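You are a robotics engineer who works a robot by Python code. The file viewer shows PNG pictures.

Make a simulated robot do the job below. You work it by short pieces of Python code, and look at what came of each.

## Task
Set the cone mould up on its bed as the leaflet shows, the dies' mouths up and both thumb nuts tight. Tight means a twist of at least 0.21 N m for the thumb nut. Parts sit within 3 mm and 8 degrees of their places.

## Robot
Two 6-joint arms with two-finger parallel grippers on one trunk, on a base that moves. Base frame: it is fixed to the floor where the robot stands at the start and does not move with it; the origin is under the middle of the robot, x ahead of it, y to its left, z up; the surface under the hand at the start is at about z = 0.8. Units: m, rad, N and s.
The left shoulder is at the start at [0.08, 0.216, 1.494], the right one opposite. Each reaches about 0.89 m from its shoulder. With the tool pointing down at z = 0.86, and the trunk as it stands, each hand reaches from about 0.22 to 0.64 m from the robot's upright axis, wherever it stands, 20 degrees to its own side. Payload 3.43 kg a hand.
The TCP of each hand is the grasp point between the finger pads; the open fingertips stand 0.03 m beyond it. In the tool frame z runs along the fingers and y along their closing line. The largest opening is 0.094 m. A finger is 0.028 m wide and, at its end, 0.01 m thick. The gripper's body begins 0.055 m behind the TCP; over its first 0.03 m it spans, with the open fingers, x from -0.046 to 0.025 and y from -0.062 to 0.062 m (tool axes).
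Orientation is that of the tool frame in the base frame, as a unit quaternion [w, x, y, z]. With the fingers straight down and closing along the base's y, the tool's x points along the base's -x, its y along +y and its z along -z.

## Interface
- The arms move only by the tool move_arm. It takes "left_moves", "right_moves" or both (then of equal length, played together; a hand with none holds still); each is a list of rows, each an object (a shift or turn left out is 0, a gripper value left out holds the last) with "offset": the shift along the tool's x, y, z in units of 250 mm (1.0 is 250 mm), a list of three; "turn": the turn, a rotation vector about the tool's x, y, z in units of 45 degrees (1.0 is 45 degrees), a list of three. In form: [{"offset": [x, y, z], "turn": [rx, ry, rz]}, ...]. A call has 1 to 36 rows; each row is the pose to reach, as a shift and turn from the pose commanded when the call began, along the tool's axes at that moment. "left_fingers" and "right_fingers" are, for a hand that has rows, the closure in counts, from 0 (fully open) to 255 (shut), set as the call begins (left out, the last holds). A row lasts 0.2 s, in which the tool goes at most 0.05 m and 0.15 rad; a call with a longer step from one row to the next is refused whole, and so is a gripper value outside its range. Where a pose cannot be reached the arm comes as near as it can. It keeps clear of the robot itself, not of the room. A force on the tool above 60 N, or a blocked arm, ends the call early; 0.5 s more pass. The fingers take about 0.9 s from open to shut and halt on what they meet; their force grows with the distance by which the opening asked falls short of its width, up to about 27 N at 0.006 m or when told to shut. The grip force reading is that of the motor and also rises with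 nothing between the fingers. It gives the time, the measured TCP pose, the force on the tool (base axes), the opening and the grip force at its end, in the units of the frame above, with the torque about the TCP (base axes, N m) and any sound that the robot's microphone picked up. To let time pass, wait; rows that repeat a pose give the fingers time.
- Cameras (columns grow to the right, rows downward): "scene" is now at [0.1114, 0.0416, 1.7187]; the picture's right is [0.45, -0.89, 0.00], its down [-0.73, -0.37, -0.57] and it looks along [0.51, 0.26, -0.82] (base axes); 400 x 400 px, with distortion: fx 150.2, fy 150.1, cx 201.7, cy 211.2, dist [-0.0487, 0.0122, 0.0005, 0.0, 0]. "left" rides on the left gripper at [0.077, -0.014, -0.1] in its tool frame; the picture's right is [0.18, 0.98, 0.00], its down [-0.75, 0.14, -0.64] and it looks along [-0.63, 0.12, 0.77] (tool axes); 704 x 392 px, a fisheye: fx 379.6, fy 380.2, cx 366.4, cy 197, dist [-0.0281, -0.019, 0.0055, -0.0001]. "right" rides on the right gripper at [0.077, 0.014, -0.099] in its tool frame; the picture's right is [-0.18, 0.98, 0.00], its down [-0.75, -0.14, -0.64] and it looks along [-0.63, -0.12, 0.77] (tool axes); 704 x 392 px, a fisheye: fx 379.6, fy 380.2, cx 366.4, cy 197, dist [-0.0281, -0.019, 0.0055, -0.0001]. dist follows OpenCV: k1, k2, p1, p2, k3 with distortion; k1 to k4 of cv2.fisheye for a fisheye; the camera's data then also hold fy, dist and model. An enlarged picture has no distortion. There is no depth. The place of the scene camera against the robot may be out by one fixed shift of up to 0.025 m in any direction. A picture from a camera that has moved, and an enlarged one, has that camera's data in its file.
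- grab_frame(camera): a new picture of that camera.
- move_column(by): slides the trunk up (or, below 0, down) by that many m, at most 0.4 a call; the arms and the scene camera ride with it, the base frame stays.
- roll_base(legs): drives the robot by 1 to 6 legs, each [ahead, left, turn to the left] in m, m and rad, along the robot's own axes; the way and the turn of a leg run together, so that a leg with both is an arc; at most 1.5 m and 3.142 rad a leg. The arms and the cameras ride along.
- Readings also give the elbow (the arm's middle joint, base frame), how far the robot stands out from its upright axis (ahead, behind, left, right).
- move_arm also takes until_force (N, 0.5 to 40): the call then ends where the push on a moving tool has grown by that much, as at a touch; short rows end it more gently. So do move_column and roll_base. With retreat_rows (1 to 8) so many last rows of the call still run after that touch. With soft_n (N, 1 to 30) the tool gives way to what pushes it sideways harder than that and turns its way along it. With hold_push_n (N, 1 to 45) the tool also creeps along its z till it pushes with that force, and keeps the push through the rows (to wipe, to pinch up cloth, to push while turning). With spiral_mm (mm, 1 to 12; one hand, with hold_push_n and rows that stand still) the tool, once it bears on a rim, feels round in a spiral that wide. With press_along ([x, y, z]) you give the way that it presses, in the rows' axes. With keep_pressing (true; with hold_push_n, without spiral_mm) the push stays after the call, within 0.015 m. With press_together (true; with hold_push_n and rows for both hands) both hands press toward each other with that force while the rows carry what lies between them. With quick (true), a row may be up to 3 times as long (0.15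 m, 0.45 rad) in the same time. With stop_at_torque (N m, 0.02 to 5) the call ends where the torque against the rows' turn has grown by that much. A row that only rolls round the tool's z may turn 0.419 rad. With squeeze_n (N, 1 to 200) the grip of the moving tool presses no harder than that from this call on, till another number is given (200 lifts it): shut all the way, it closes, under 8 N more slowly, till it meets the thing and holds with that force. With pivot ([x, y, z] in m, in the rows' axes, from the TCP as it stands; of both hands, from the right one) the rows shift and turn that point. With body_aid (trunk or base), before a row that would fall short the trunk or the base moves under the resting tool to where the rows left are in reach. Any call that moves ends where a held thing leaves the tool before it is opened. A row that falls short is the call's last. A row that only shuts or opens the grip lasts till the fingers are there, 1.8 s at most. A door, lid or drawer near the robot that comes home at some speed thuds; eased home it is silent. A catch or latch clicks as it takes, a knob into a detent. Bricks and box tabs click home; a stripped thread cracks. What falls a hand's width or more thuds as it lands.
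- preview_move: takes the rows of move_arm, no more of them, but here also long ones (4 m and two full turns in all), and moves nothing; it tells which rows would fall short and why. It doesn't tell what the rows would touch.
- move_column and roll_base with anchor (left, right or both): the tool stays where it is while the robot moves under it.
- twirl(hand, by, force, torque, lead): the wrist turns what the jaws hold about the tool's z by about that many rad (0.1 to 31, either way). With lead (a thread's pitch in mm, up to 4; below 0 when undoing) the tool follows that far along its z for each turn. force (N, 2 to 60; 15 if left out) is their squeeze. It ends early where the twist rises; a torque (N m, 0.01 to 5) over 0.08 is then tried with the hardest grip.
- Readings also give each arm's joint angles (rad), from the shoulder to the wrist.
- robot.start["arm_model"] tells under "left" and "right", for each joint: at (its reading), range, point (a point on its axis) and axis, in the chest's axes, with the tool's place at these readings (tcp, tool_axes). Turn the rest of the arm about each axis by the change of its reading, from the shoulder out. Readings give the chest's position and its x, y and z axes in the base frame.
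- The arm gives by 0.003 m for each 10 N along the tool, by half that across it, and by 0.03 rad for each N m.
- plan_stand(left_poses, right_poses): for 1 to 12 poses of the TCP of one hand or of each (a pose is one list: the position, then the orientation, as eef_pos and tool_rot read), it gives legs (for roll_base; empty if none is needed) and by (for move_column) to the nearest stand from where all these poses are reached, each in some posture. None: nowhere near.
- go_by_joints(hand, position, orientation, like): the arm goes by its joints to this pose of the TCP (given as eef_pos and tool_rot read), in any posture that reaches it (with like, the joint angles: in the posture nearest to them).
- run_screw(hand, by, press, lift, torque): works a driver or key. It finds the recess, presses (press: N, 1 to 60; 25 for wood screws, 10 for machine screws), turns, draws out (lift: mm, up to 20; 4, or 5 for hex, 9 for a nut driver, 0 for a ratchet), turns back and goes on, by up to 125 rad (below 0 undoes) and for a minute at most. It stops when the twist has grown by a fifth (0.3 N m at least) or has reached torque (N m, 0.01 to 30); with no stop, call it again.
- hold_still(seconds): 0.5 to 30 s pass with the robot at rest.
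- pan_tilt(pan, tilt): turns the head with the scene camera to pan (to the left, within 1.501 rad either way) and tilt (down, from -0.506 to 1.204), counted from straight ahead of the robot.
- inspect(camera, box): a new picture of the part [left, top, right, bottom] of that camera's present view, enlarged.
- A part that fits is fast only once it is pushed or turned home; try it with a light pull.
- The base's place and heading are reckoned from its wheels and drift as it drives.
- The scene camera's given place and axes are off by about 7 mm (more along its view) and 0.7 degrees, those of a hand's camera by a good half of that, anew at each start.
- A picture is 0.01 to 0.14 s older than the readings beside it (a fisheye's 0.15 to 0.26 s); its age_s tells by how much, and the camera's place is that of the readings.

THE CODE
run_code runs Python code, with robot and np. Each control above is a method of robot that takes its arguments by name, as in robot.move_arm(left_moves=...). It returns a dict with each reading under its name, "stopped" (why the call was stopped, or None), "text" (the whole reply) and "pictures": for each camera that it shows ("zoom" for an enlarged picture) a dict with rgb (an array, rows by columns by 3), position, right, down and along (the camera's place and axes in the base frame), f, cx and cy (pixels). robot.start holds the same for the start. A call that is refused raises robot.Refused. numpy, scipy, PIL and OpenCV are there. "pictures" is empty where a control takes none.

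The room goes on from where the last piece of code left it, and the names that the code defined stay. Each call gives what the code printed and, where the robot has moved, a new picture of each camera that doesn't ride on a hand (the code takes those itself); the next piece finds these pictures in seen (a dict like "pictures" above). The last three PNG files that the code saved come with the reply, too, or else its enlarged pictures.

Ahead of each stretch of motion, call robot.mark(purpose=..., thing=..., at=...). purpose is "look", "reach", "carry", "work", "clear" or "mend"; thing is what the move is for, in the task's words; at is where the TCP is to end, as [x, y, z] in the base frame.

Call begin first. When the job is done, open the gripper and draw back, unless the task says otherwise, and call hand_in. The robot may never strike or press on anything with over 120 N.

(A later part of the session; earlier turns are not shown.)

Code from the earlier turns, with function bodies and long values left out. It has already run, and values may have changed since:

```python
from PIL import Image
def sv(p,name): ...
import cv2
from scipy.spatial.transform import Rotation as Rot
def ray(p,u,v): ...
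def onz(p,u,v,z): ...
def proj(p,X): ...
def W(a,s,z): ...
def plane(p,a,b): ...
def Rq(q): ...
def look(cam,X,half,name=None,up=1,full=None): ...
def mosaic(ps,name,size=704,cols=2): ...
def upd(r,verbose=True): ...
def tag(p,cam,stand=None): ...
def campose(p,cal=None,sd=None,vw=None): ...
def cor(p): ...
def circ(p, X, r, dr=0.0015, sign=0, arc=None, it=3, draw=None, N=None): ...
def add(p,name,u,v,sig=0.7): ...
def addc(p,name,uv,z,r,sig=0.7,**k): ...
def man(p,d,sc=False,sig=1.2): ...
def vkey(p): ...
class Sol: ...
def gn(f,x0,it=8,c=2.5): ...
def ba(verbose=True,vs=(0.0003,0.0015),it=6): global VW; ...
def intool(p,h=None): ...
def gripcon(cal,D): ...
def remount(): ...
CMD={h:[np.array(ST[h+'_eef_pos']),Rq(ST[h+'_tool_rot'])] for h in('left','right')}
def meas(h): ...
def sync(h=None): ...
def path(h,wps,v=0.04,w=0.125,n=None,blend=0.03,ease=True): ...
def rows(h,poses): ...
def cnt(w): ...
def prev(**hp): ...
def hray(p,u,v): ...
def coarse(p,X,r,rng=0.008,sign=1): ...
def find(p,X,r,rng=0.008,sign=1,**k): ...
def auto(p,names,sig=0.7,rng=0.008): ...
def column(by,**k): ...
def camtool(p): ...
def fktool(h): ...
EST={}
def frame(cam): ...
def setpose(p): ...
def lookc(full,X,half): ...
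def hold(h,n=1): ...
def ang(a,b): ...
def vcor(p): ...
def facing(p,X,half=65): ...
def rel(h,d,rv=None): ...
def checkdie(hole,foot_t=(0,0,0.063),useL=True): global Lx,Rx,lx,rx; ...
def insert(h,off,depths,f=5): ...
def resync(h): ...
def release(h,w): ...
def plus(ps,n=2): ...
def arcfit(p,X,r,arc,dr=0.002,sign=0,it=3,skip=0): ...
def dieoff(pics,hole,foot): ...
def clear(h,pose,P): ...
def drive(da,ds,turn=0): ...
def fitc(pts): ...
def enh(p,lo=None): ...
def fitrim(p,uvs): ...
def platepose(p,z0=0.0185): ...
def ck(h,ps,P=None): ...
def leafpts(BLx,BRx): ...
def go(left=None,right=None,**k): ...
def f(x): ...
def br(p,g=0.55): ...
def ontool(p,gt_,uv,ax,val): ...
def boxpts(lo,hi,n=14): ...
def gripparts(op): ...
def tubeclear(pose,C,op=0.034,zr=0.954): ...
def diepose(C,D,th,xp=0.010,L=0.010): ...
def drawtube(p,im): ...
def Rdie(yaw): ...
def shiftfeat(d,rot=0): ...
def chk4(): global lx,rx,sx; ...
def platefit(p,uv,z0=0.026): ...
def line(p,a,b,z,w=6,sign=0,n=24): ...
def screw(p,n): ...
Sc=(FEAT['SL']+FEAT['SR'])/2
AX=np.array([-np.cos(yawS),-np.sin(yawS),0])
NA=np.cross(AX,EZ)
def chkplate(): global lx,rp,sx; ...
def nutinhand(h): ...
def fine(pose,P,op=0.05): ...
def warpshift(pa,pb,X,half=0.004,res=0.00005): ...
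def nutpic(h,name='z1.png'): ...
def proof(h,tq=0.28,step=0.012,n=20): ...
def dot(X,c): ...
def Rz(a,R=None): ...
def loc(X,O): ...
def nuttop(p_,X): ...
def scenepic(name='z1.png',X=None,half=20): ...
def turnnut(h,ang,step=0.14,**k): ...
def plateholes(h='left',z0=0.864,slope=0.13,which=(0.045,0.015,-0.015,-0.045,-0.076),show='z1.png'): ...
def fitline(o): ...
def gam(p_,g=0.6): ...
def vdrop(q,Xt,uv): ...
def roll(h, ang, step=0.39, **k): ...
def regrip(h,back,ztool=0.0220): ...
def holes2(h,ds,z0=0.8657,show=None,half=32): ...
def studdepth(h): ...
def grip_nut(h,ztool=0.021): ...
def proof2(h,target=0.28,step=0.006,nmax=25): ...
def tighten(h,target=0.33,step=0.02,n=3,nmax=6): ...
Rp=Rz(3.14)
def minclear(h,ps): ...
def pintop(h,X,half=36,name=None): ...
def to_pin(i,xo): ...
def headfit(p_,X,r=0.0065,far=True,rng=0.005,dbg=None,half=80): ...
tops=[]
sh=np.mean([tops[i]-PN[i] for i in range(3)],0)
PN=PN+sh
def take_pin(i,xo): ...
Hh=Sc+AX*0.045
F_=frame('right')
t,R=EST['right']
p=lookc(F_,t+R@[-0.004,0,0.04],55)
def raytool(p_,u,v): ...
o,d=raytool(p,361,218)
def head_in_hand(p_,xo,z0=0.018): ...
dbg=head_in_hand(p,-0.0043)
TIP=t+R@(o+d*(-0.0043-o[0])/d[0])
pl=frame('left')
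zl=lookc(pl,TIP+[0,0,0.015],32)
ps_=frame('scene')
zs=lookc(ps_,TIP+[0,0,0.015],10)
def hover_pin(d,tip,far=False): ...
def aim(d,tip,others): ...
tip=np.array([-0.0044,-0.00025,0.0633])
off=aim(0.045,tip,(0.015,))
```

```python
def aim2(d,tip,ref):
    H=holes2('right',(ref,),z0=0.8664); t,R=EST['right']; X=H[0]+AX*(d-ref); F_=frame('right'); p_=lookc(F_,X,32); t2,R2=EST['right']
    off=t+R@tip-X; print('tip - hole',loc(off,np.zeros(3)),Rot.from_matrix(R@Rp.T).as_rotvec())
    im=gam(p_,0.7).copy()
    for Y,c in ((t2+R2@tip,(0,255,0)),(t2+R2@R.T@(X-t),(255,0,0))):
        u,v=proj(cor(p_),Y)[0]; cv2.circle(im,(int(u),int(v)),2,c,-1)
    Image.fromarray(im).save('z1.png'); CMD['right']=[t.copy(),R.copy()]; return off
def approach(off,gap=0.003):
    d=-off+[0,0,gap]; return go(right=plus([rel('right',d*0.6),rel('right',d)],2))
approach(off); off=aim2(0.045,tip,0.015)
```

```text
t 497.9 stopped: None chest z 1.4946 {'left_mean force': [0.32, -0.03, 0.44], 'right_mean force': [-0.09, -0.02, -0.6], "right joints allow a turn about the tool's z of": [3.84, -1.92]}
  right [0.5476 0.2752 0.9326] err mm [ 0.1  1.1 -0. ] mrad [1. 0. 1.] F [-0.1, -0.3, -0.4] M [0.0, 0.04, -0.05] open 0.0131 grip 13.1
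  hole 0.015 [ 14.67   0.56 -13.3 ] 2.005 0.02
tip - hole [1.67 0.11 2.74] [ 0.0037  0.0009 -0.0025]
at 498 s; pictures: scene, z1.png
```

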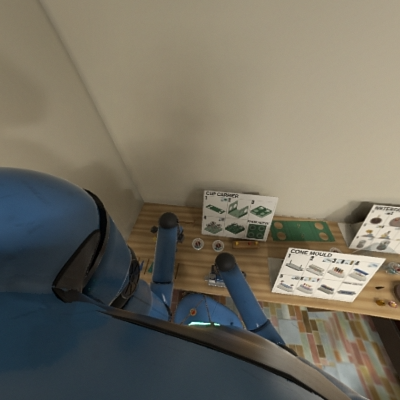

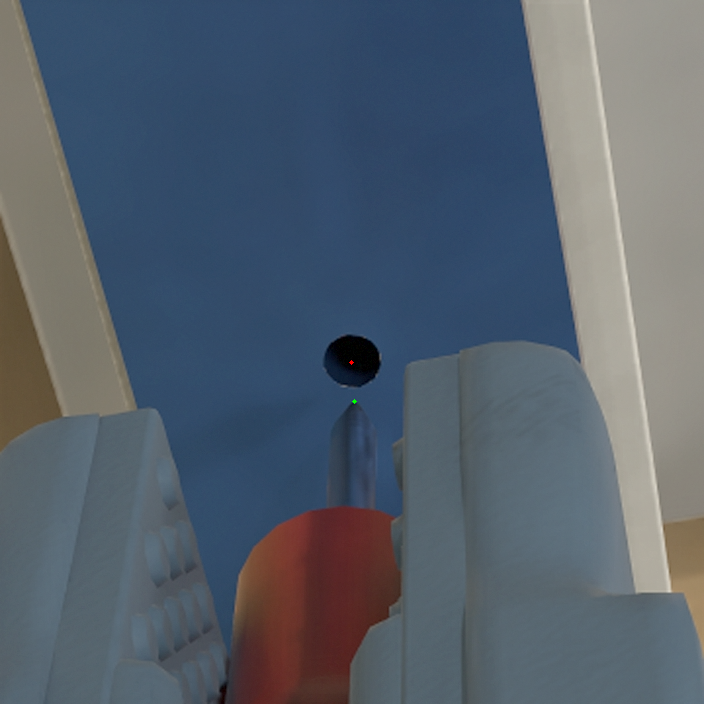

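```python
def push_pin(off,k=0.85):
    g=off[2]*1e3
    r=insert('right',off*k,[0,0.5,g,g+2.5,g+6,g+10,g+14,g+18,g+22,g+24.5,g+26,g+27.5],f=3)
    F_=frame('right'); t,R=EST['right']; print('tip depth mm',(0.8664-(t+R@tip)[2])*1e3,loc(t+R@tip,Sc)); p_=lookc(F_,t+R@[tip[0],0,0.036],50); Image.fromarray(gam(p_,0.7)).save('z1.png'); return r
r=push_pin(off)
```

```text
t 501.2 stopped: stopped in row 12 (right hand): the force on the tool changed by as much as was asked; the commanded pose now lies on the row's line, as far along as the tool got chest z 1.4946 {"right joints allow a turn about the tool's z of": [3.84, -1.92], 'stopped in row 12 (right hand)': "the force on the tool changed by as much as was asked; the commanded pose now lies on the row's line, as far along as the tool got"}
  right [0.5467 0.2734 0.9031] err mm [-0.4 -1.   0.9] mrad [3. 1. 0.] F [0.0, -0.3, 1.4] M [-0.06, -0.03, 0.0] open 0.0131 grip 13.7
tip depth mm 27.39336406017323 [ 44.28   0.32 -40.7 ]
at 501 s; pictures: scene, z1.png
```

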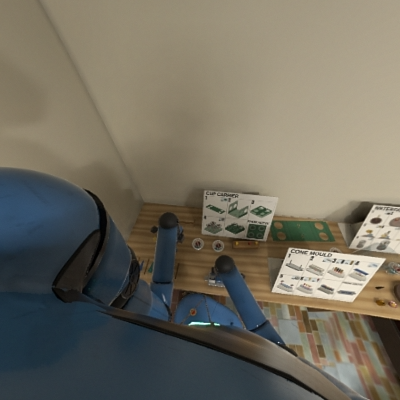

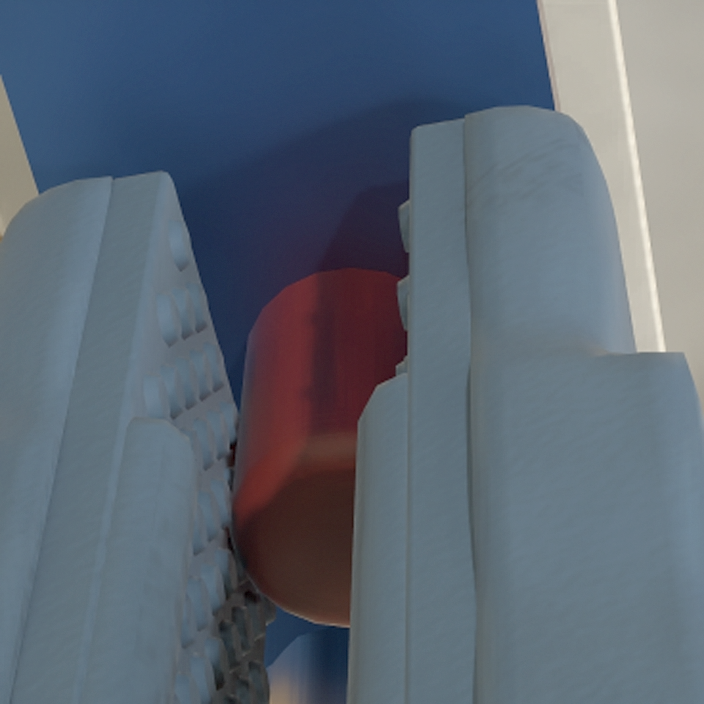

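```python
def leave_pin(name):
    resync('right'); p0=CMD['right'][0]; robot.mark(purpose='clear',thing=name,at=[p0[0],p0[1],0.945])
    release('right',0.036); F_=frame('right'); t,R=EST['right']; CMD['right']=[t.copy(),R.copy()]; return lookc(F_,t+R@[0,0,0.03],60)
def lift_pin(name,d,xo):
    Hh=Sc+AX*d; Hh[2]=0.903; robot.mark(purpose='carry',thing=name,at=Hh.tolist())
    frame('right'); return EST['right']
pa=leave_pin('red pin')
p=to_pin(0,-0.002); mosaic([gam(pa,0.7),p],'z1.png')
```

```text
t 502.4 stopped: None chest z 1.4946 {'left_mean force': [0.16, 0.05, 0.18], 'right_mean force': [0.05, 0.15, 0.05], "right joints allow a turn about the tool's z of": [3.84, -1.92]}
  right [0.5469 0.2734 0.9029] err mm [-0.  -0.2  0.6] mrad [-1.  1. -0.] F [0.0, 0.2, -0.3] M [0.01, -0.02, 0.01] open 0.036 grip 0.0
t 504.8 stopped: None chest z 1.4946 {'left_mean force': [-0.02, -0.37, -0.05], 'right_mean force': [0.45, 0.11, 0.1], "right joints allow a turn about the tool's z of": [4.363, -1.571]}
  right [0.7742 0.2065 0.8917] err mm [ 1.6 -0.8 -0.3] mrad [-3. -0.  6.] F [0.4, 0.2, -0.1] M [0.0, -0.01, 0.01] open 0.036 grip 0.0
at 505 s; pictures: scene, z1.png
```

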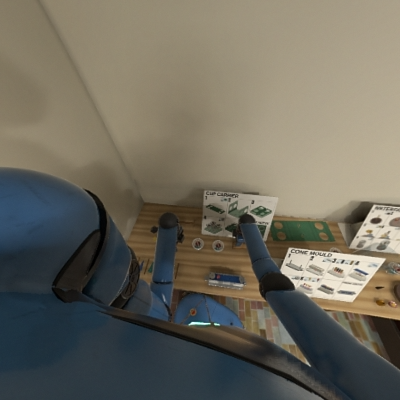

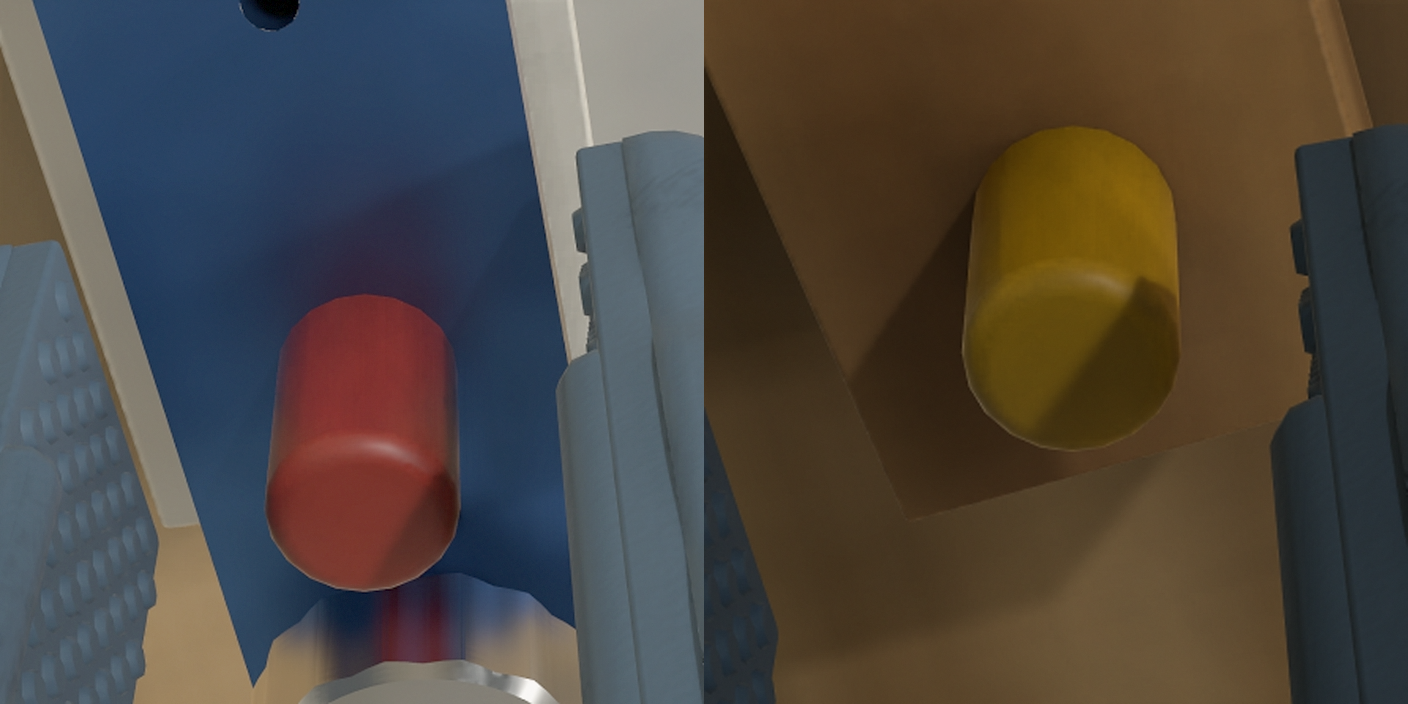

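```python
def carry_pin(name,d,xo,far=False):
    tp=np.array([xo-0.0003,-0.00025,0.0633]); Hh=Sc+AX*(d+0.0005)+NA*0.0012; Hh[2]=0.8665+0.007; G=Hh-Rp@tp; p0=CMD['right'][0].copy()
    robot.mark(purpose='carry',thing=name,at=[G[0],G[1],0.903])
    up=[rel('right',[0,0,z_*1e-3]) for z_ in (4,12,24,38)]; keep=CMD['right']; CMD['right']=list(up[-1])
    wp=[(p0+[0,0,0.07],None)]+([(W(0.755,0.07,0.958),None)] if far else [])
    ps=up+path('right',wp+[(G+[0,0,0.028]+NA*0.014,Rp),(G,None)],blend=0.014); CMD['right']=keep
    mc=minclear('right',ps); assert mc.min()>0.03,mc
    r=go(right=plus(ps,3))
    F_=frame('right'); t,R=EST['right']; p_=lookc(F_,t+R@[xo,0,0.05],40); Image.fromarray(gam(p_,0.7)).save('z1.png'); print('expected tip px',proj(cor(p_),t+R@tp)); return p_
r=take_pin(0,-0.002); p=carry_pin('yellow pin',0.015,-0.002)
```

```text
head [0.7714 0.2099 0.851 ] 0.00680937747852663 0.04003352754102614
t 506.0 stopped: None chest z 1.4946 {"right joints allow a turn about the tool's z of": [4.363, -1.571]}
  right [0.772  0.2088 0.8683] err mm [ 0.6  0.9 -0.2] mrad [-2.  1. -3.] F [-0.3, -0.1, -0.2] M [0.02, -0.01, -0.02] open 0.0293 grip 0.1
t 507.7 stopped: None chest z 1.4946 {'left_mean force': [0.03, -0.08, 0.19], 'right_mean force': [0.07, -0.11, -0.04], "right joints allow a turn about the tool's z of": [4.363, -1.571]}
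  right [0.7705 0.2083 0.8684] err mm [-1.1  0.2 -0. ] mrad [-1.  1. -2.] F [-0.4, -0.8, -0.2] M [0.01, 0.0, -0.02] open 0.0128 grip 13.3
t 511.1 stopped: None chest z 1.4946 {'left_mean force': [-0.31, -0.34, 0.05], 'right_mean force': [0.15, 0.29, -0.21], "right joints allow a turn about the tool's z of": [4.014, -1.92]}
  right [0.549  0.2476 0.9349] err mm [-2.4 -0.  -1.9] mrad [-2.  1. -3.] F [0.6, 0.5, 0.2] M [-0.01, 0.0, 0.0] open 0.0128 grip 12.4
expected tip px [[355.7955 275.6151]]
at 511 s; pictures: scene, z1.png
```

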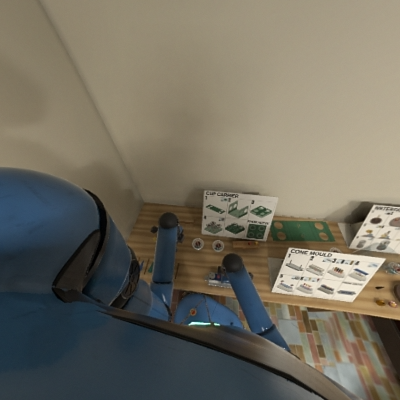

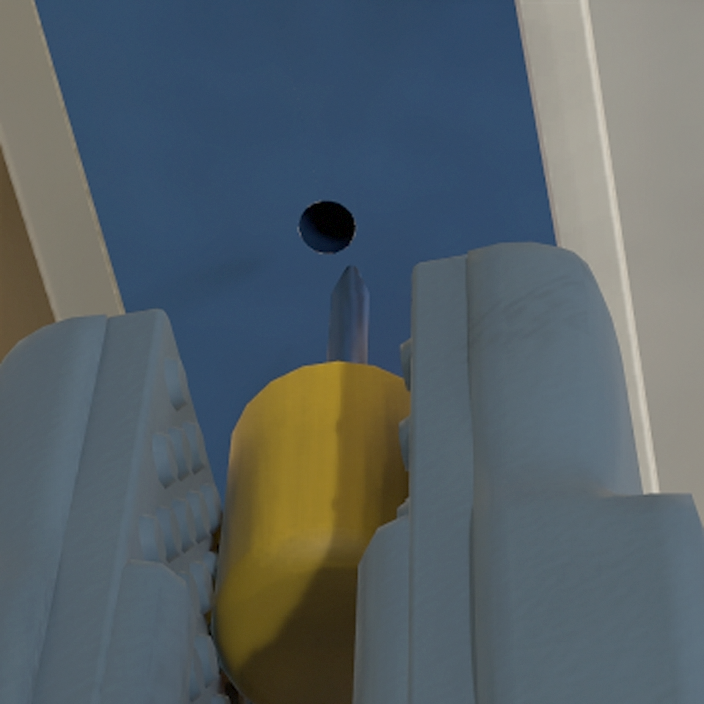

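```python
def settip(p_,u,v,xo):
    o,d=raytool(p_,u,v); head_in_hand(p_,xo,0.0175)
    tp=o+d*(0.063-o[2])/d[2]; print('tip',tp*1e3); return tp
tip=settip(p,351,265,-0.002); off=aim2(0.015,tip,-0.015)
```

```text
top [-2.5946 -0.1878 17.4989] 0.007367528034457383 0.36750854496764385 bottom [-1.212  -0.3035 36.0019] 0.007029628448723619 0.01991209425126041
tip [-1.3001 -0.381  63.    ]
  hole -0.015 [-15.51   0.87 -13.3 ] 2.008 0.02
tip - hole [ 0.33 -1.78  5.56] [-0.0027  0.0022 -0.003 ]
at 511 s; pictures: z1.png
```

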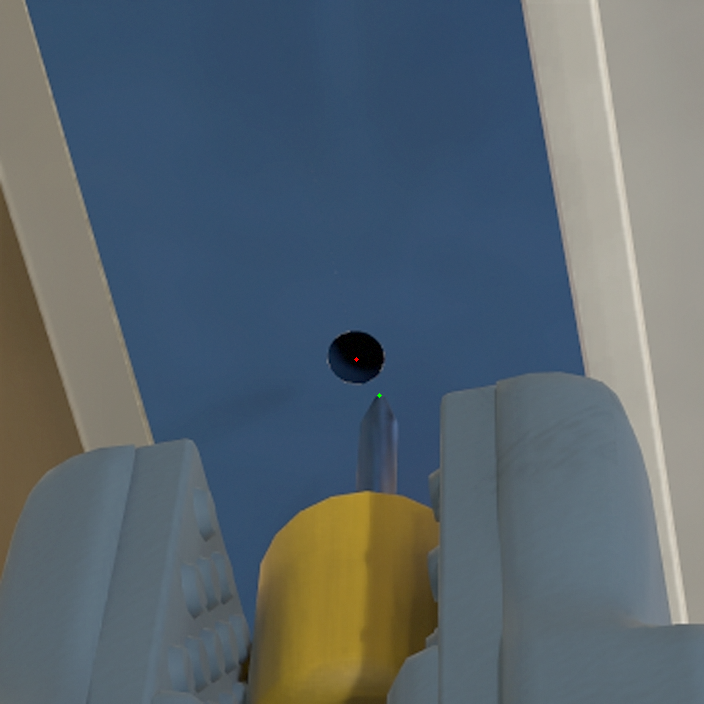

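```python
r=push_pin(off,0.9)
```

```text
t 514.0 stopped: None chest z 1.4946 {"right joints allow a turn about the tool's z of": [4.014, -1.92]}
  right [0.5502 0.249  0.9042] err mm [-0.7  1.3  2.3] mrad [ 1. -1.  0.] F [-0.2, 0.7, -0.4] M [-0.01, -0.03, 0.0] open 0.0128 grip 13.3
tip depth mm 25.92184533470554 [ 15.6    0.49 -39.22]
at 514 s; pictures: scene, z1.png
```

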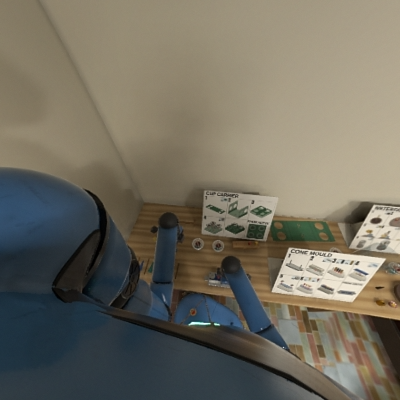

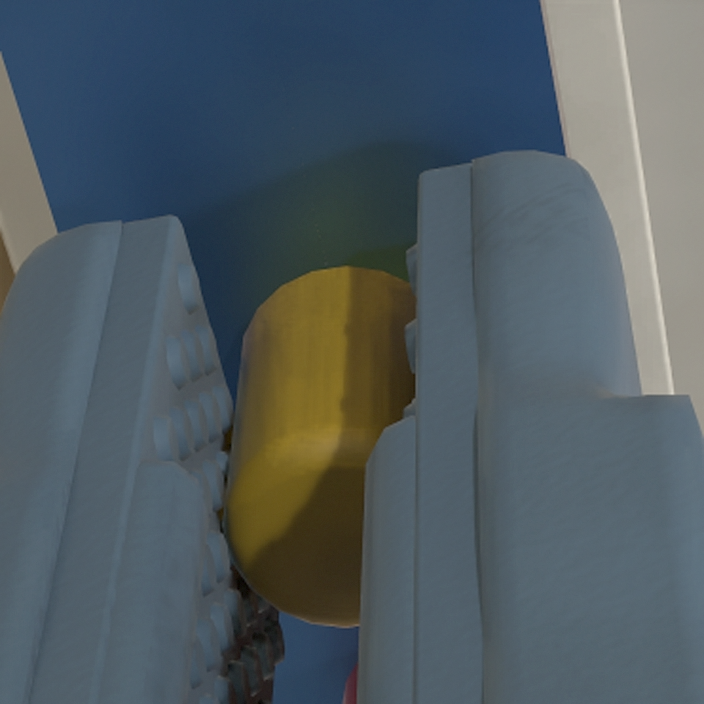

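```python
resync('right'); r=insert('right',[0,0],[1.5,2.8],f=3)
pa=leave_pin('yellow pin')
p=to_pin(3,-0.002); mosaic([gam(pa,0.7),p],'z1.png')
```

```text
t 515.2 stopped: stopped in row 2 (right hand): the force on the tool changed by as much as was asked; the commanded pose now lies on the row's line, as far along as the tool got chest z 1.4946 {"right joints allow a turn about the tool's z of": [4.014, -1.92], 'stopped in row 2 (right hand)': "the force on the tool changed by as much as was asked; the commanded pose now lies on the row's line, as far along as the tool got"}
  right [0.5516 0.2498 0.9015] err mm [1.1 1.1 0.8] mrad [ 1. -1.  0.] F [-0.3, 0.1, 0.9] M [-0.05, 0.03, -0.01] open 0.0128 grip 12.8
t 516.3 stopped: None chest z 1.4946 {'left_mean force': [-0.12, -0.26, 0.19], 'right_mean force': [-0.14, -0.18, 0.03], "right joints allow a turn about the tool's z of": [4.014, -1.92]}
  right [0.5518 0.2498 0.9013] err mm [ 0.4  0.4 -0.3] mrad [-1.  1. -0.] F [1.1, -0.3, -0.1] M [-0.01, 0.0, 0.02] open 0.0358 grip 0.1
t 519.2 stopped: None chest z 1.4946 {'left_mean force': [0.14, 0.19, -0.27], 'right_mean force': [-0.57, 0.69, 0.3], "right joints allow a turn about the tool's z of": [4.538, -1.396]}
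  right [0.8045 0.0906 0.8938] err mm [ 0.6 -1.5  1.8] mrad [ 0.  0. -3.] F [0.7, 0.0, 0.5] M [-0.04, 0.0, -0.01] open 0.0358 grip 0.0
at 519 s; pictures: scene, z1.png
```

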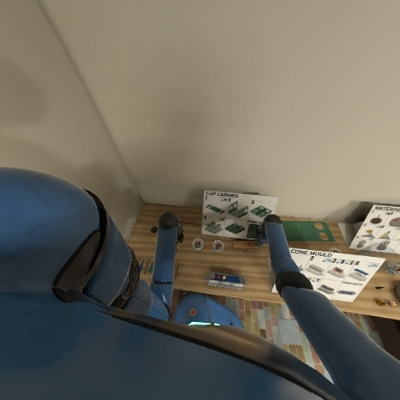

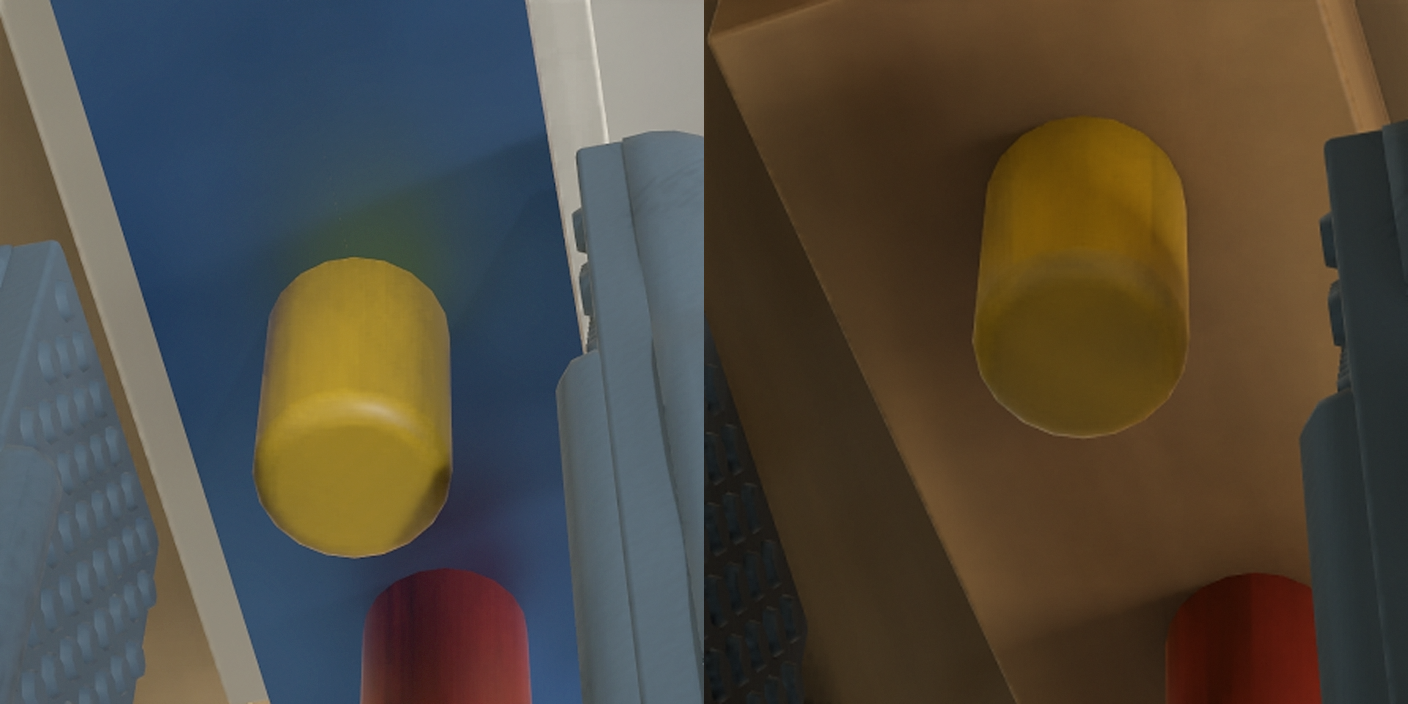

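```python
r=take_pin(3,-0.002); p=carry_pin('yellow pin',-0.015,-0.002,far=True)
```

```text
head [0.8024 0.0939 0.851 ] 0.006761960928481998 0.03871761696757703
t 520.5 stopped: None chest z 1.4946 {"right joints allow a turn about the tool's z of": [4.538, -1.396]}
  right [0.803  0.0937 0.8686] err mm [0.6 1.9 0.1] mrad [ 0. -0. -3.] F [0.5, 0.3, 0.0] M [-0.01, 0.01, 0.01] open 0.031 grip 0.1
t 522.5 stopped: None chest z 1.4946 {'left_mean force': [0.17, 0.05, 0.11], 'right_mean force': [-0.01, 0.06, 0.17], "right joints allow a turn about the tool's z of": [4.538, -1.396]}
  right [0.8033 0.0936 0.8682] err mm [ 0.7  1.2 -0.3] mrad [-1. -2. 11.] F [0.1, -0.1, 0.3] M [-0.01, 0.02, 0.0] open 0.013 grip 12.1
t 526.2 stopped: None chest z 1.4946 {'left_mean force': [0.15, -0.28, -0.5], 'right_mean force': [0.09, -0.28, 0.28], "right joints allow a turn about the tool's z of": [4.014, -1.745]}
  right [0.5566 0.2167 0.9346] err mm [ 1.2 -1.2 -2.2] mrad [ 0. -3.  3.] F [-0.5, -0.7, 0.5] M [-0.03, -0.02, -0.01] open 0.013 grip 12.4
expected tip px [[355.7955 275.6151]]
at 526 s; pictures: scene, z1.png
```

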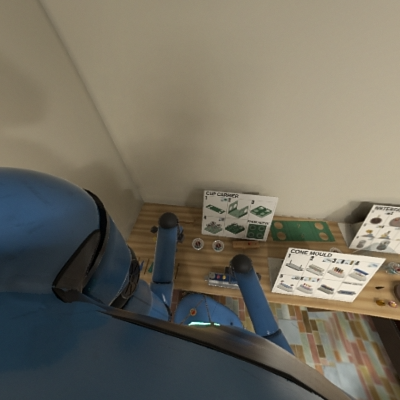

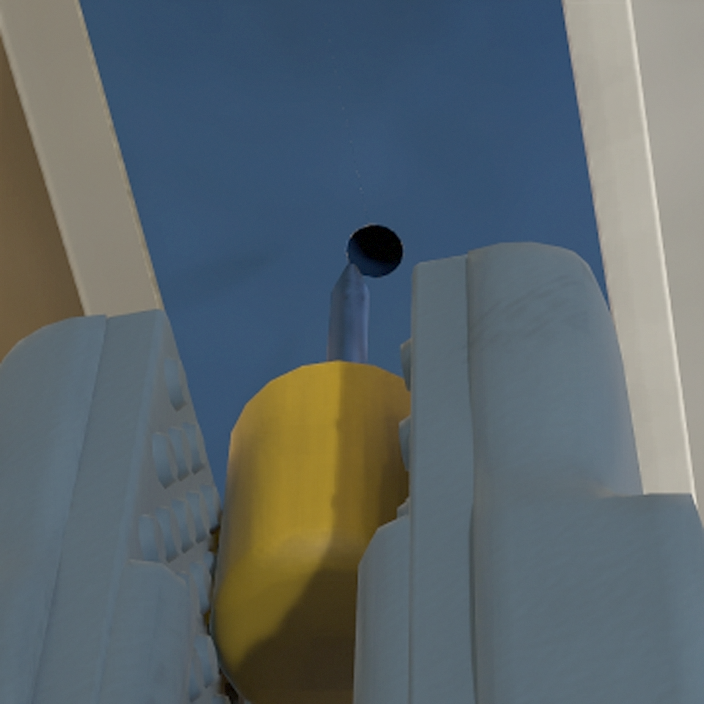

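```python
tip=settip(p,351,264,-0.002); off=aim2(-0.015,tip,-0.045)
assert np.linalg.norm(off[:2])<0.003 and 0.003<off[2]<0.008
def push_pin(off,k=0.85):
    g=off[2]*1e3
    r=insert('right',off*k,[0,1.0,g,g+2.5,g+6,g+10,g+14,g+18,g+22,g+24.5,g+26.5,g+28.5,g+30.5],f=3)
    F_=frame('right'); t,R=EST['right']; print('tip depth mm',(0.8664-(t+R@tip)[2])*1e3,loc(t+R@tip,Sc)); p_=lookc(F_,t+R@[tip[0],0,0.036],50); Image.fromarray(gam(p_,0.7)).save('z1.png'); return r
r=push_pin(off,0.85)
```

```text
top [-4.9379 -4.7496 17.5147] 0.0024849428288289863 0.19862544336724355 bottom [-1.1639 -0.3341 35.9993] 0.007028186698662446 0.020845373837337627
tip [-1.2258 -0.3657 63.    ]
  hole -0.045 [-45.4    0.61 -13.3 ] 2.006 0.019
tip - hole [-1.83  1.18  4.98] [ 0.0013 -0.0025  0.002 ]
t 529.6 stopped: stopped in row 13 (right hand): the force on the tool changed by as much as was asked; the commanded pose now lies on the row's line, as far along as the tool got chest z 1.4947 {"right joints allow a turn about the tool's z of": [4.014, -1.745], 'stopped in row 13 (right hand)': "the force on the tool changed by as much as was asked; the commanded pose now lies on the row's line, as far along as the tool got"}
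  right [0.554  0.2184 0.901 ] err mm [-0.8  0.8  2.1] mrad [ 3. -1.  1.] F [2.2, -0.2, 1.2] M [0.0, -0.11, 0.01] open 0.013 grip 12.8
tip depth mm 27.989547181669682 [-14.59   0.17 -41.29]
at 530 s; pictures: scene, z1.png
```

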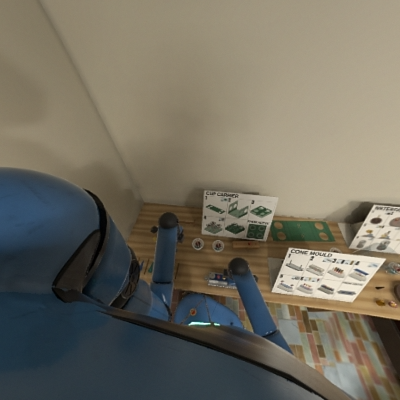

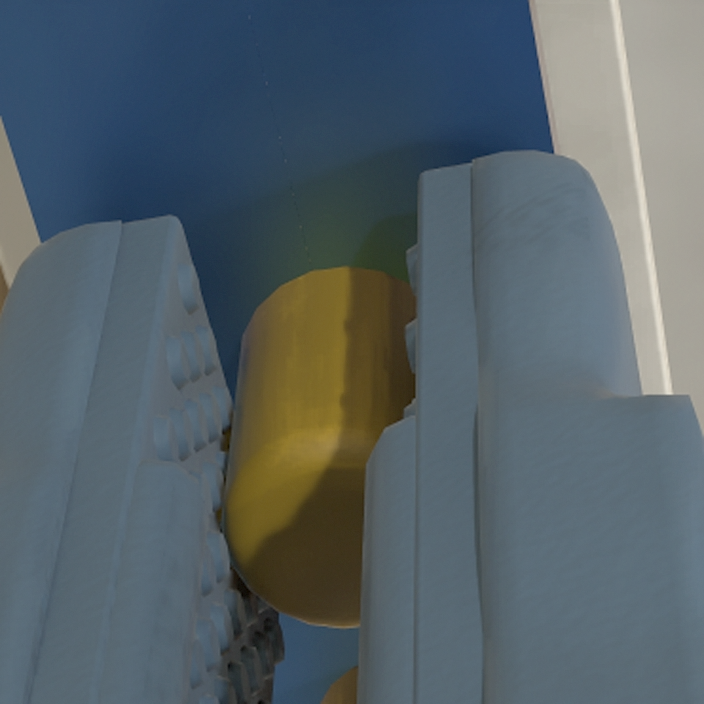

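```python
pa=leave_pin('yellow pin')
pb=to_pin(2,0.003); mosaic([gam(pa,0.7),pb],'z2.png')
r=take_pin(2,0.003); p=carry_pin('red pin',-0.045,0.0037,far=True)
```

```text
t 530.9 stopped: None chest z 1.4947 {'left_mean force': [0.02, -0.04, 0.25], 'right_mean force': [0.63, 0.11, 0.43], "right joints allow a turn about the tool's z of": [4.014, -1.745]}
  right [0.5522 0.2181 0.9019] err mm [-1.7 -0.5  0.5] mrad [-2.  1.  2.] F [-0.2, 0.1, -0.6] M [0.0, 0.04, 0.01] open 0.0361 grip 0.1
t 533.6 stopped: None chest z 1.4956 {'left_mean force': [0.26, 0.0, 0.42], 'right_mean force': [0.49, 0.21, 0.15], "right joints allow a turn about the tool's z of": [4.538, -1.396]}
  right [0.7964 0.1369 0.8917] err mm [ 3.6  1.5 -0.3] mrad [ 4. -1.  3.] F [-0.2, 0.3, -0.3] M [-0.01, 0.02, 0.03] open 0.0361 grip 0.2
head [0.7923 0.1328 0.851 ] 0.006877824973190267 0.03667041350430235
t 534.6 stopped: None chest z 1.4956 {"right joints allow a turn about the tool's z of": [4.538, -1.396]}
  right [0.7898 0.1349 0.8683] err mm [-1.8 -0.8 -0.2] mrad [ 4. -1.  3.] F [-0.7, 0.3, -0.2] M [-0.02, 0.0, 0.0] open 0.0311 grip 0.1
t 536.6 stopped: None chest z 1.4956 {'left_mean force': [-0.03, -0.1, 0.1], 'right_mean force': [-0.05, -0.18, 0.18], "right joints allow a turn about the tool's z of": [4.538, -1.396]}
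  right [0.79   0.136  0.8687] err mm [-1.1  0.5  0.3] mrad [ 2.  1. -6.] F [0.5, 0.2, -0.1] M [0.01, -0.01, 0.01] open 0.0131 grip 12.9
t 540.1 stopped: None chest z 1.4956 {'left_mean force': [-0.1, -0.14, -0.08], 'right_mean force': [0.31, 0.32, -0.23], "right joints allow a turn about the tool's z of": [4.189, -1.745]}
  right [0.5589 0.196  0.9369] err mm [0.2 2.2 0.1] mrad [-5.  4.  0.] F [-0.1, -0.1, 0.3] M [-0.01, 0.01, 0.01] open 0.0131 grip 13.1
expected tip px [[353.8983 274.7743]]
at 540 s; pictures: scene, z2.png, z1.png
```

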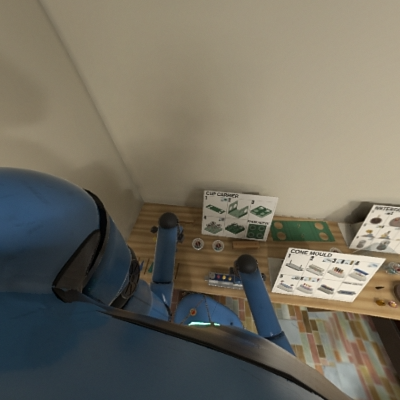

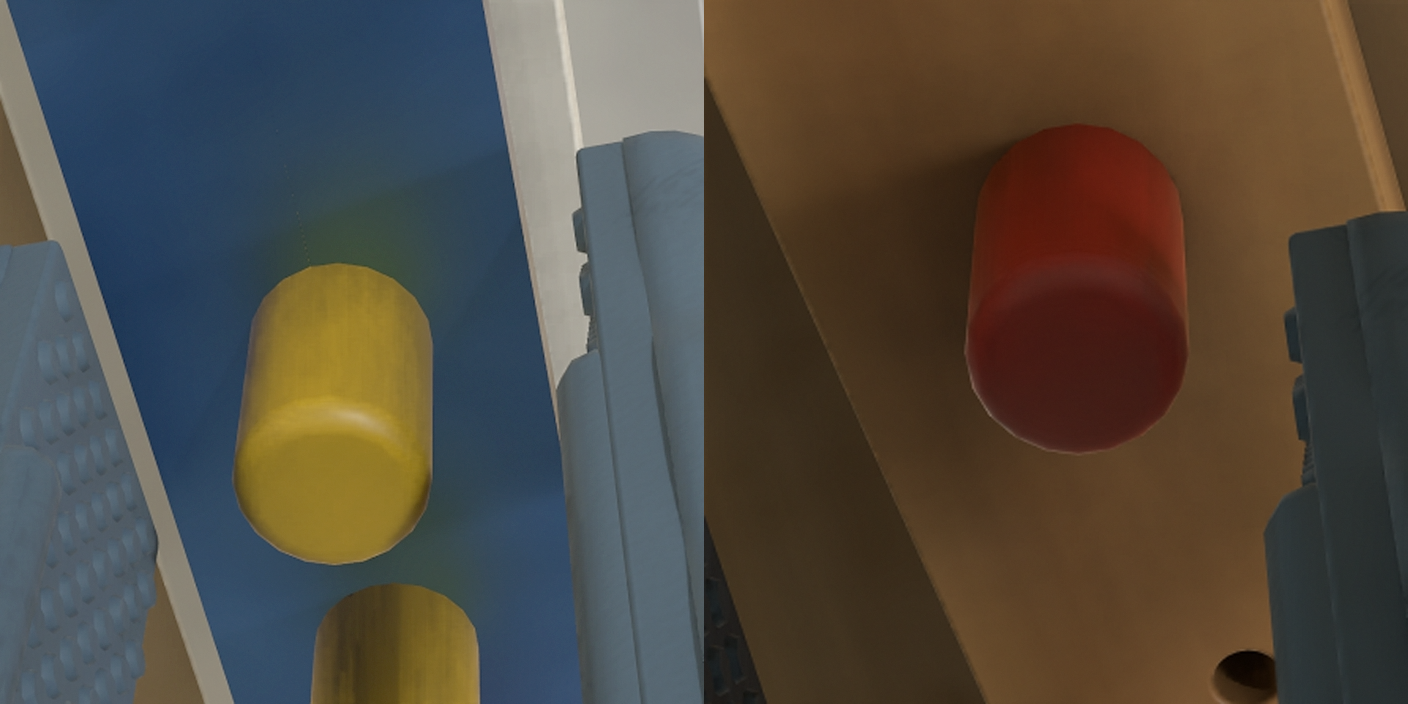

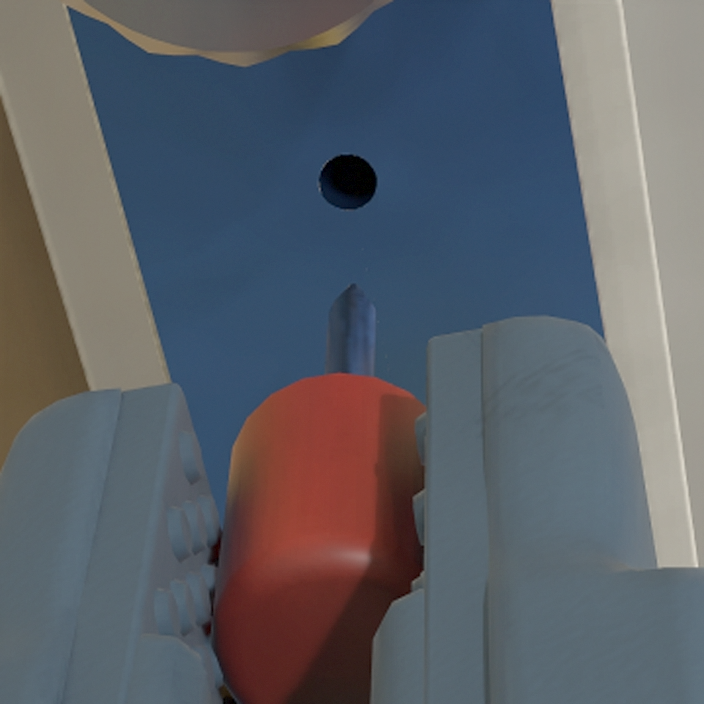

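```python
tip=settip(p,354,283,0.003); off=aim2(-0.045,tip,-0.045)
assert np.linalg.norm(off[:2])<0.007 and 0.004<off[2]<0.01
approach(off*[0.85,0.85,1],0.004)
F_=frame('right'); t,R=EST['right']; p=lookc(F_,t+R@tip,32); Image.fromarray(gam(p,0.7)).save('z1.png'); print(proj(cor(p),t+R@tip))
```

```text
top [-0.4571 -5.3597 17.4695] 0.002062837030444312 0.20349775802652953 bottom [ 2.99   -0.2302 36.0002] 0.006993873160847446 0.02058824678520402
tip [ 2.9431 -0.3302 63.    ]
  hole -0.045 [-45.33   0.85 -13.3 ] 2.01 0.018
tip - hole [4.12 0.23 7.4 ] [-0.0036  0.0035  0.0015]
t 541.0 stopped: None chest z 1.4956 {'left_mean force': [-0.43, -0.34, 0.0], 'right_mean force': [0.59, 0.04, -0.1], "right joints allow a turn about the tool's z of": [4.189, -1.745]}
  right [0.5588 0.1919 0.933 ] err mm [ 0.2 -1.4 -0.4] mrad [-1.  0. -1.] F [0.1, -0.3, -0.1] M [0.01, 0.03, -0.01] open 0.0131 grip 13.0
[[354. 361.]]
at 541 s; pictures: scene, z1.png
```

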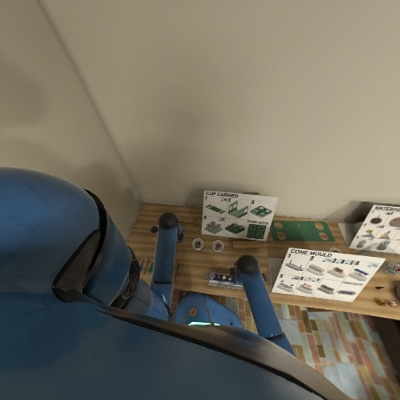

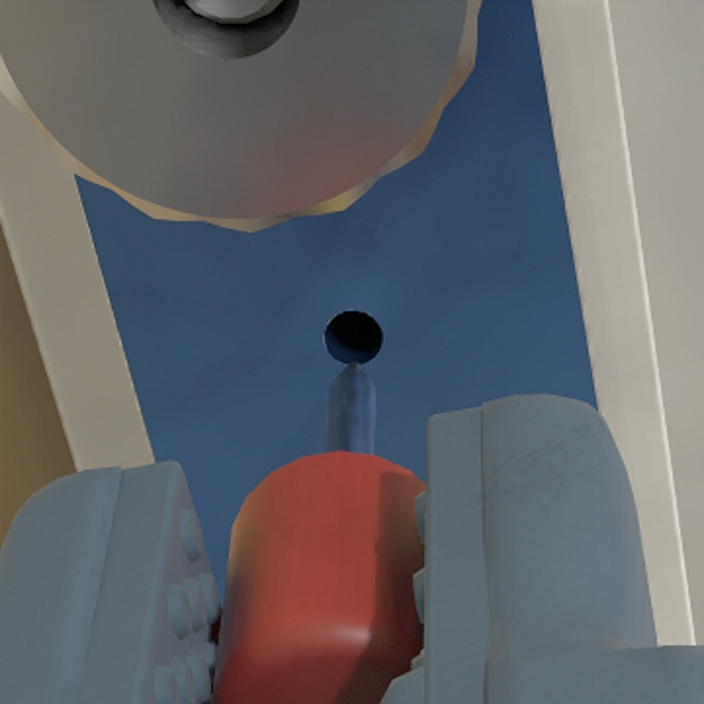

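```python
X=onz(cor(p),353,337,0.8664); off=t+R@tip-X; print(loc(off,np.zeros(3))); CMD['right']=[t.copy(),R.copy()]
assert np.linalg.norm(off[:2])<0.002
r=push_pin(off,0.8)
```

```text
[ 0.3  -0.09  3.23]
t 544.1 stopped: stopped in row 13 (right hand): the force on the tool changed by as much as was asked; the commanded pose now lies on the row's line, as far along as the tool got chest z 1.4937 {"right joints allow a turn about the tool's z of": [4.189, -1.745], 'stopped in row 13 (right hand)': "the force on the tool changed by as much as was asked; the commanded pose now lies on the row's line, as far along as the tool got"}
  right [0.5588 0.1907 0.9038] err mm [ 0.6 -1.3  4.9] mrad [6. 1. 3.] F [-0.9, 3.0, -0.2] M [0.11, 0.01, 0.02] open 0.0131 grip 13.2
tip depth mm 25.32635962473573 [-46.82   1.49 -38.63]
at 544 s; pictures: scene, z1.png
```

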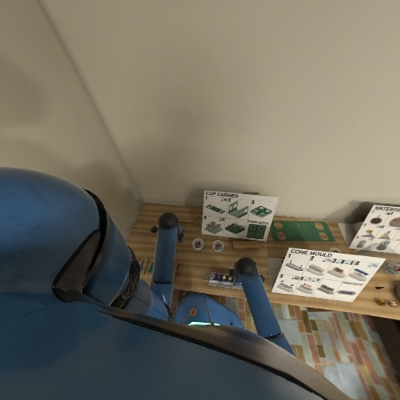

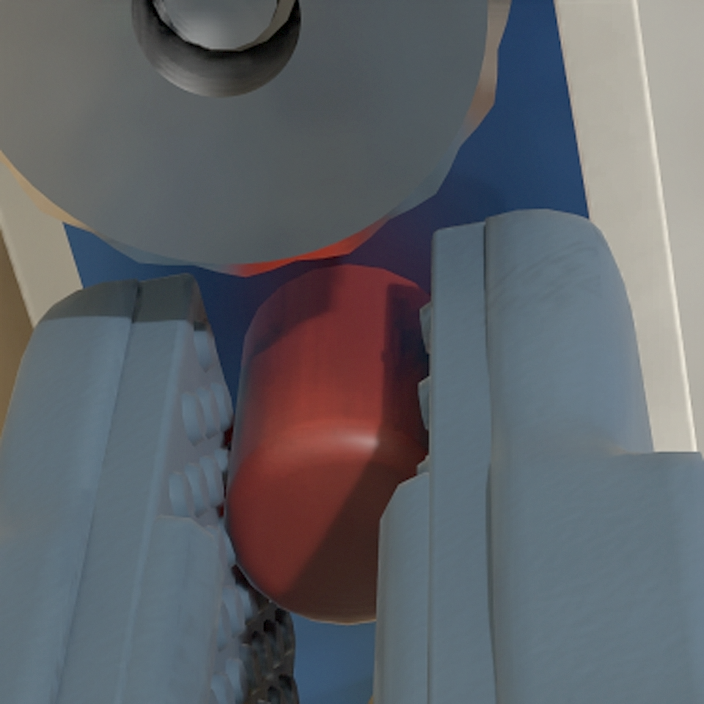

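```python
resync('right'); r=insert('right',-AX*0.0008+NA*0.0003,[0.8,2.2,3.6],f=4.5)
frame('right'); t,R=EST['right']; print('tip depth mm',(0.8664-(t+R@tip)[2])*1e3)
pa=leave_pin('red pin'); Image.fromarray(gam(pa,0.7)).save('z1.png')
```

```text
t 545.5 stopped: stopped in row 3 (right hand): the force on the tool changed by as much as was asked; the commanded pose now lies on the row's line, as far along as the tool got chest z 1.4937 {"right joints allow a turn about the tool's z of": [4.189, -1.745], 'stopped in row 3 (right hand)': "the force on the tool changed by as much as was asked; the commanded pose now lies on the row's line, as far along as the tool got"}
  right [0.5592 0.1913 0.9033] err mm [ 0.  -0.6  2.8] mrad [ 1. -0.  1.] F [-0.2, 3.5, 0.4] M [0.08, -0.02, 0.0] open 0.0131 grip 12.9
tip depth mm 27.16218525574876
t 546.7 stopped: None chest z 1.4937 {'left_mean force': [-0.03, -0.02, 0.16], 'right_mean force': [-0.15, 0.89, 0.38], "right joints allow a turn about the tool's z of": [4.189, -1.745]}
  right [0.558  0.1896 0.9032] err mm [-0.2 -1.2  1. ] mrad [ 2. -1.  2.] F [0.0, 0.7, 0.9] M [-0.01, 0.03, 0.04] open 0.036 grip 0.1
at 547 s; pictures: scene, z1.png
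```

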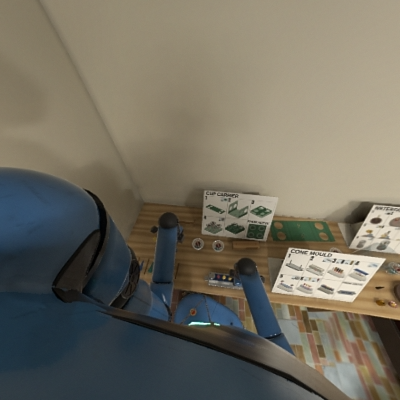

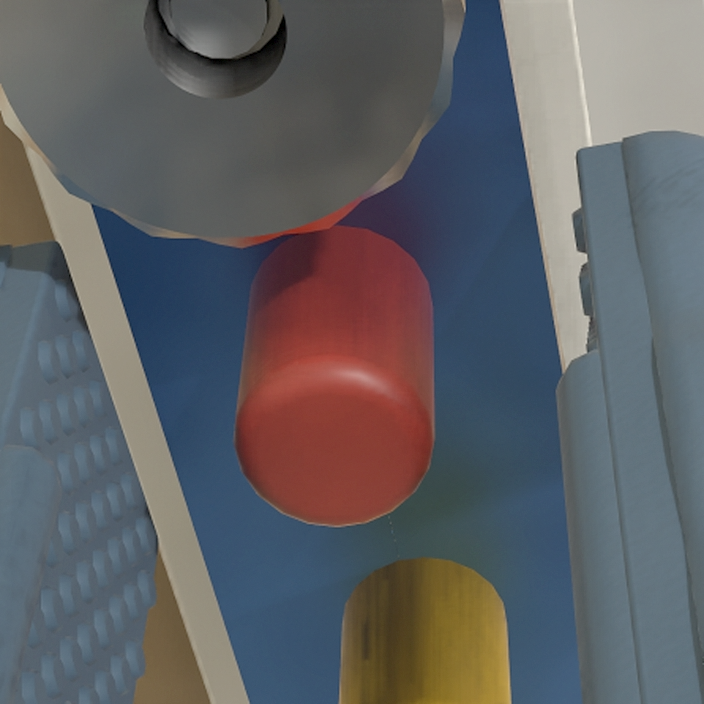

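```python
PE=W(0.71,0.10,1.02); robot.mark(purpose='clear',thing='cone mould',at=PE.tolist())
p0=CMD['right'][0]; ps=path('right',[([p0[0],p0[1],0.96],None),(PE,Rp)],blend=0.018); mc=minclear('right',ps); print(mc); assert mc.min()>0.03
r=go(right=plus(ps,2),right_fingers=0)
z=scenepic('z1.png'); pr=frame('right'); za=lookc(pr,Sc-[0,0,0.02],130); ps_=frame('scene')
zb=lookc(ps_,W(0.58,-0.40,0.85),25); zc=lookc(ps_,W(0.66,-0.40,0.98),28); zd=lookc(ps_,W(0.7,0.0,0.85),130)
mosaic([gam(za,0.75),zb,zc,zd],'z2.png')
```

```text
[0.18  0.177 0.191 0.109 0.199]
t 548.6 stopped: None chest z 1.4937 {'left_mean force': [0.2, 0.01, -0.67], 'right_mean force': [0.35, -0.04, -0.14], "right joints allow a turn about the tool's z of": [4.189, -1.571]}
  right [0.6824 0.219  1.0221] err mm [-1.4  3.2  2.1] mrad [1. 2. 3.] F [-0.1, -0.7, -0.3] M [0.02, -0.02, 0.04] open 0.094 grip 0.0
at 549 s; pictures: scene, z1.png, z2.png
```

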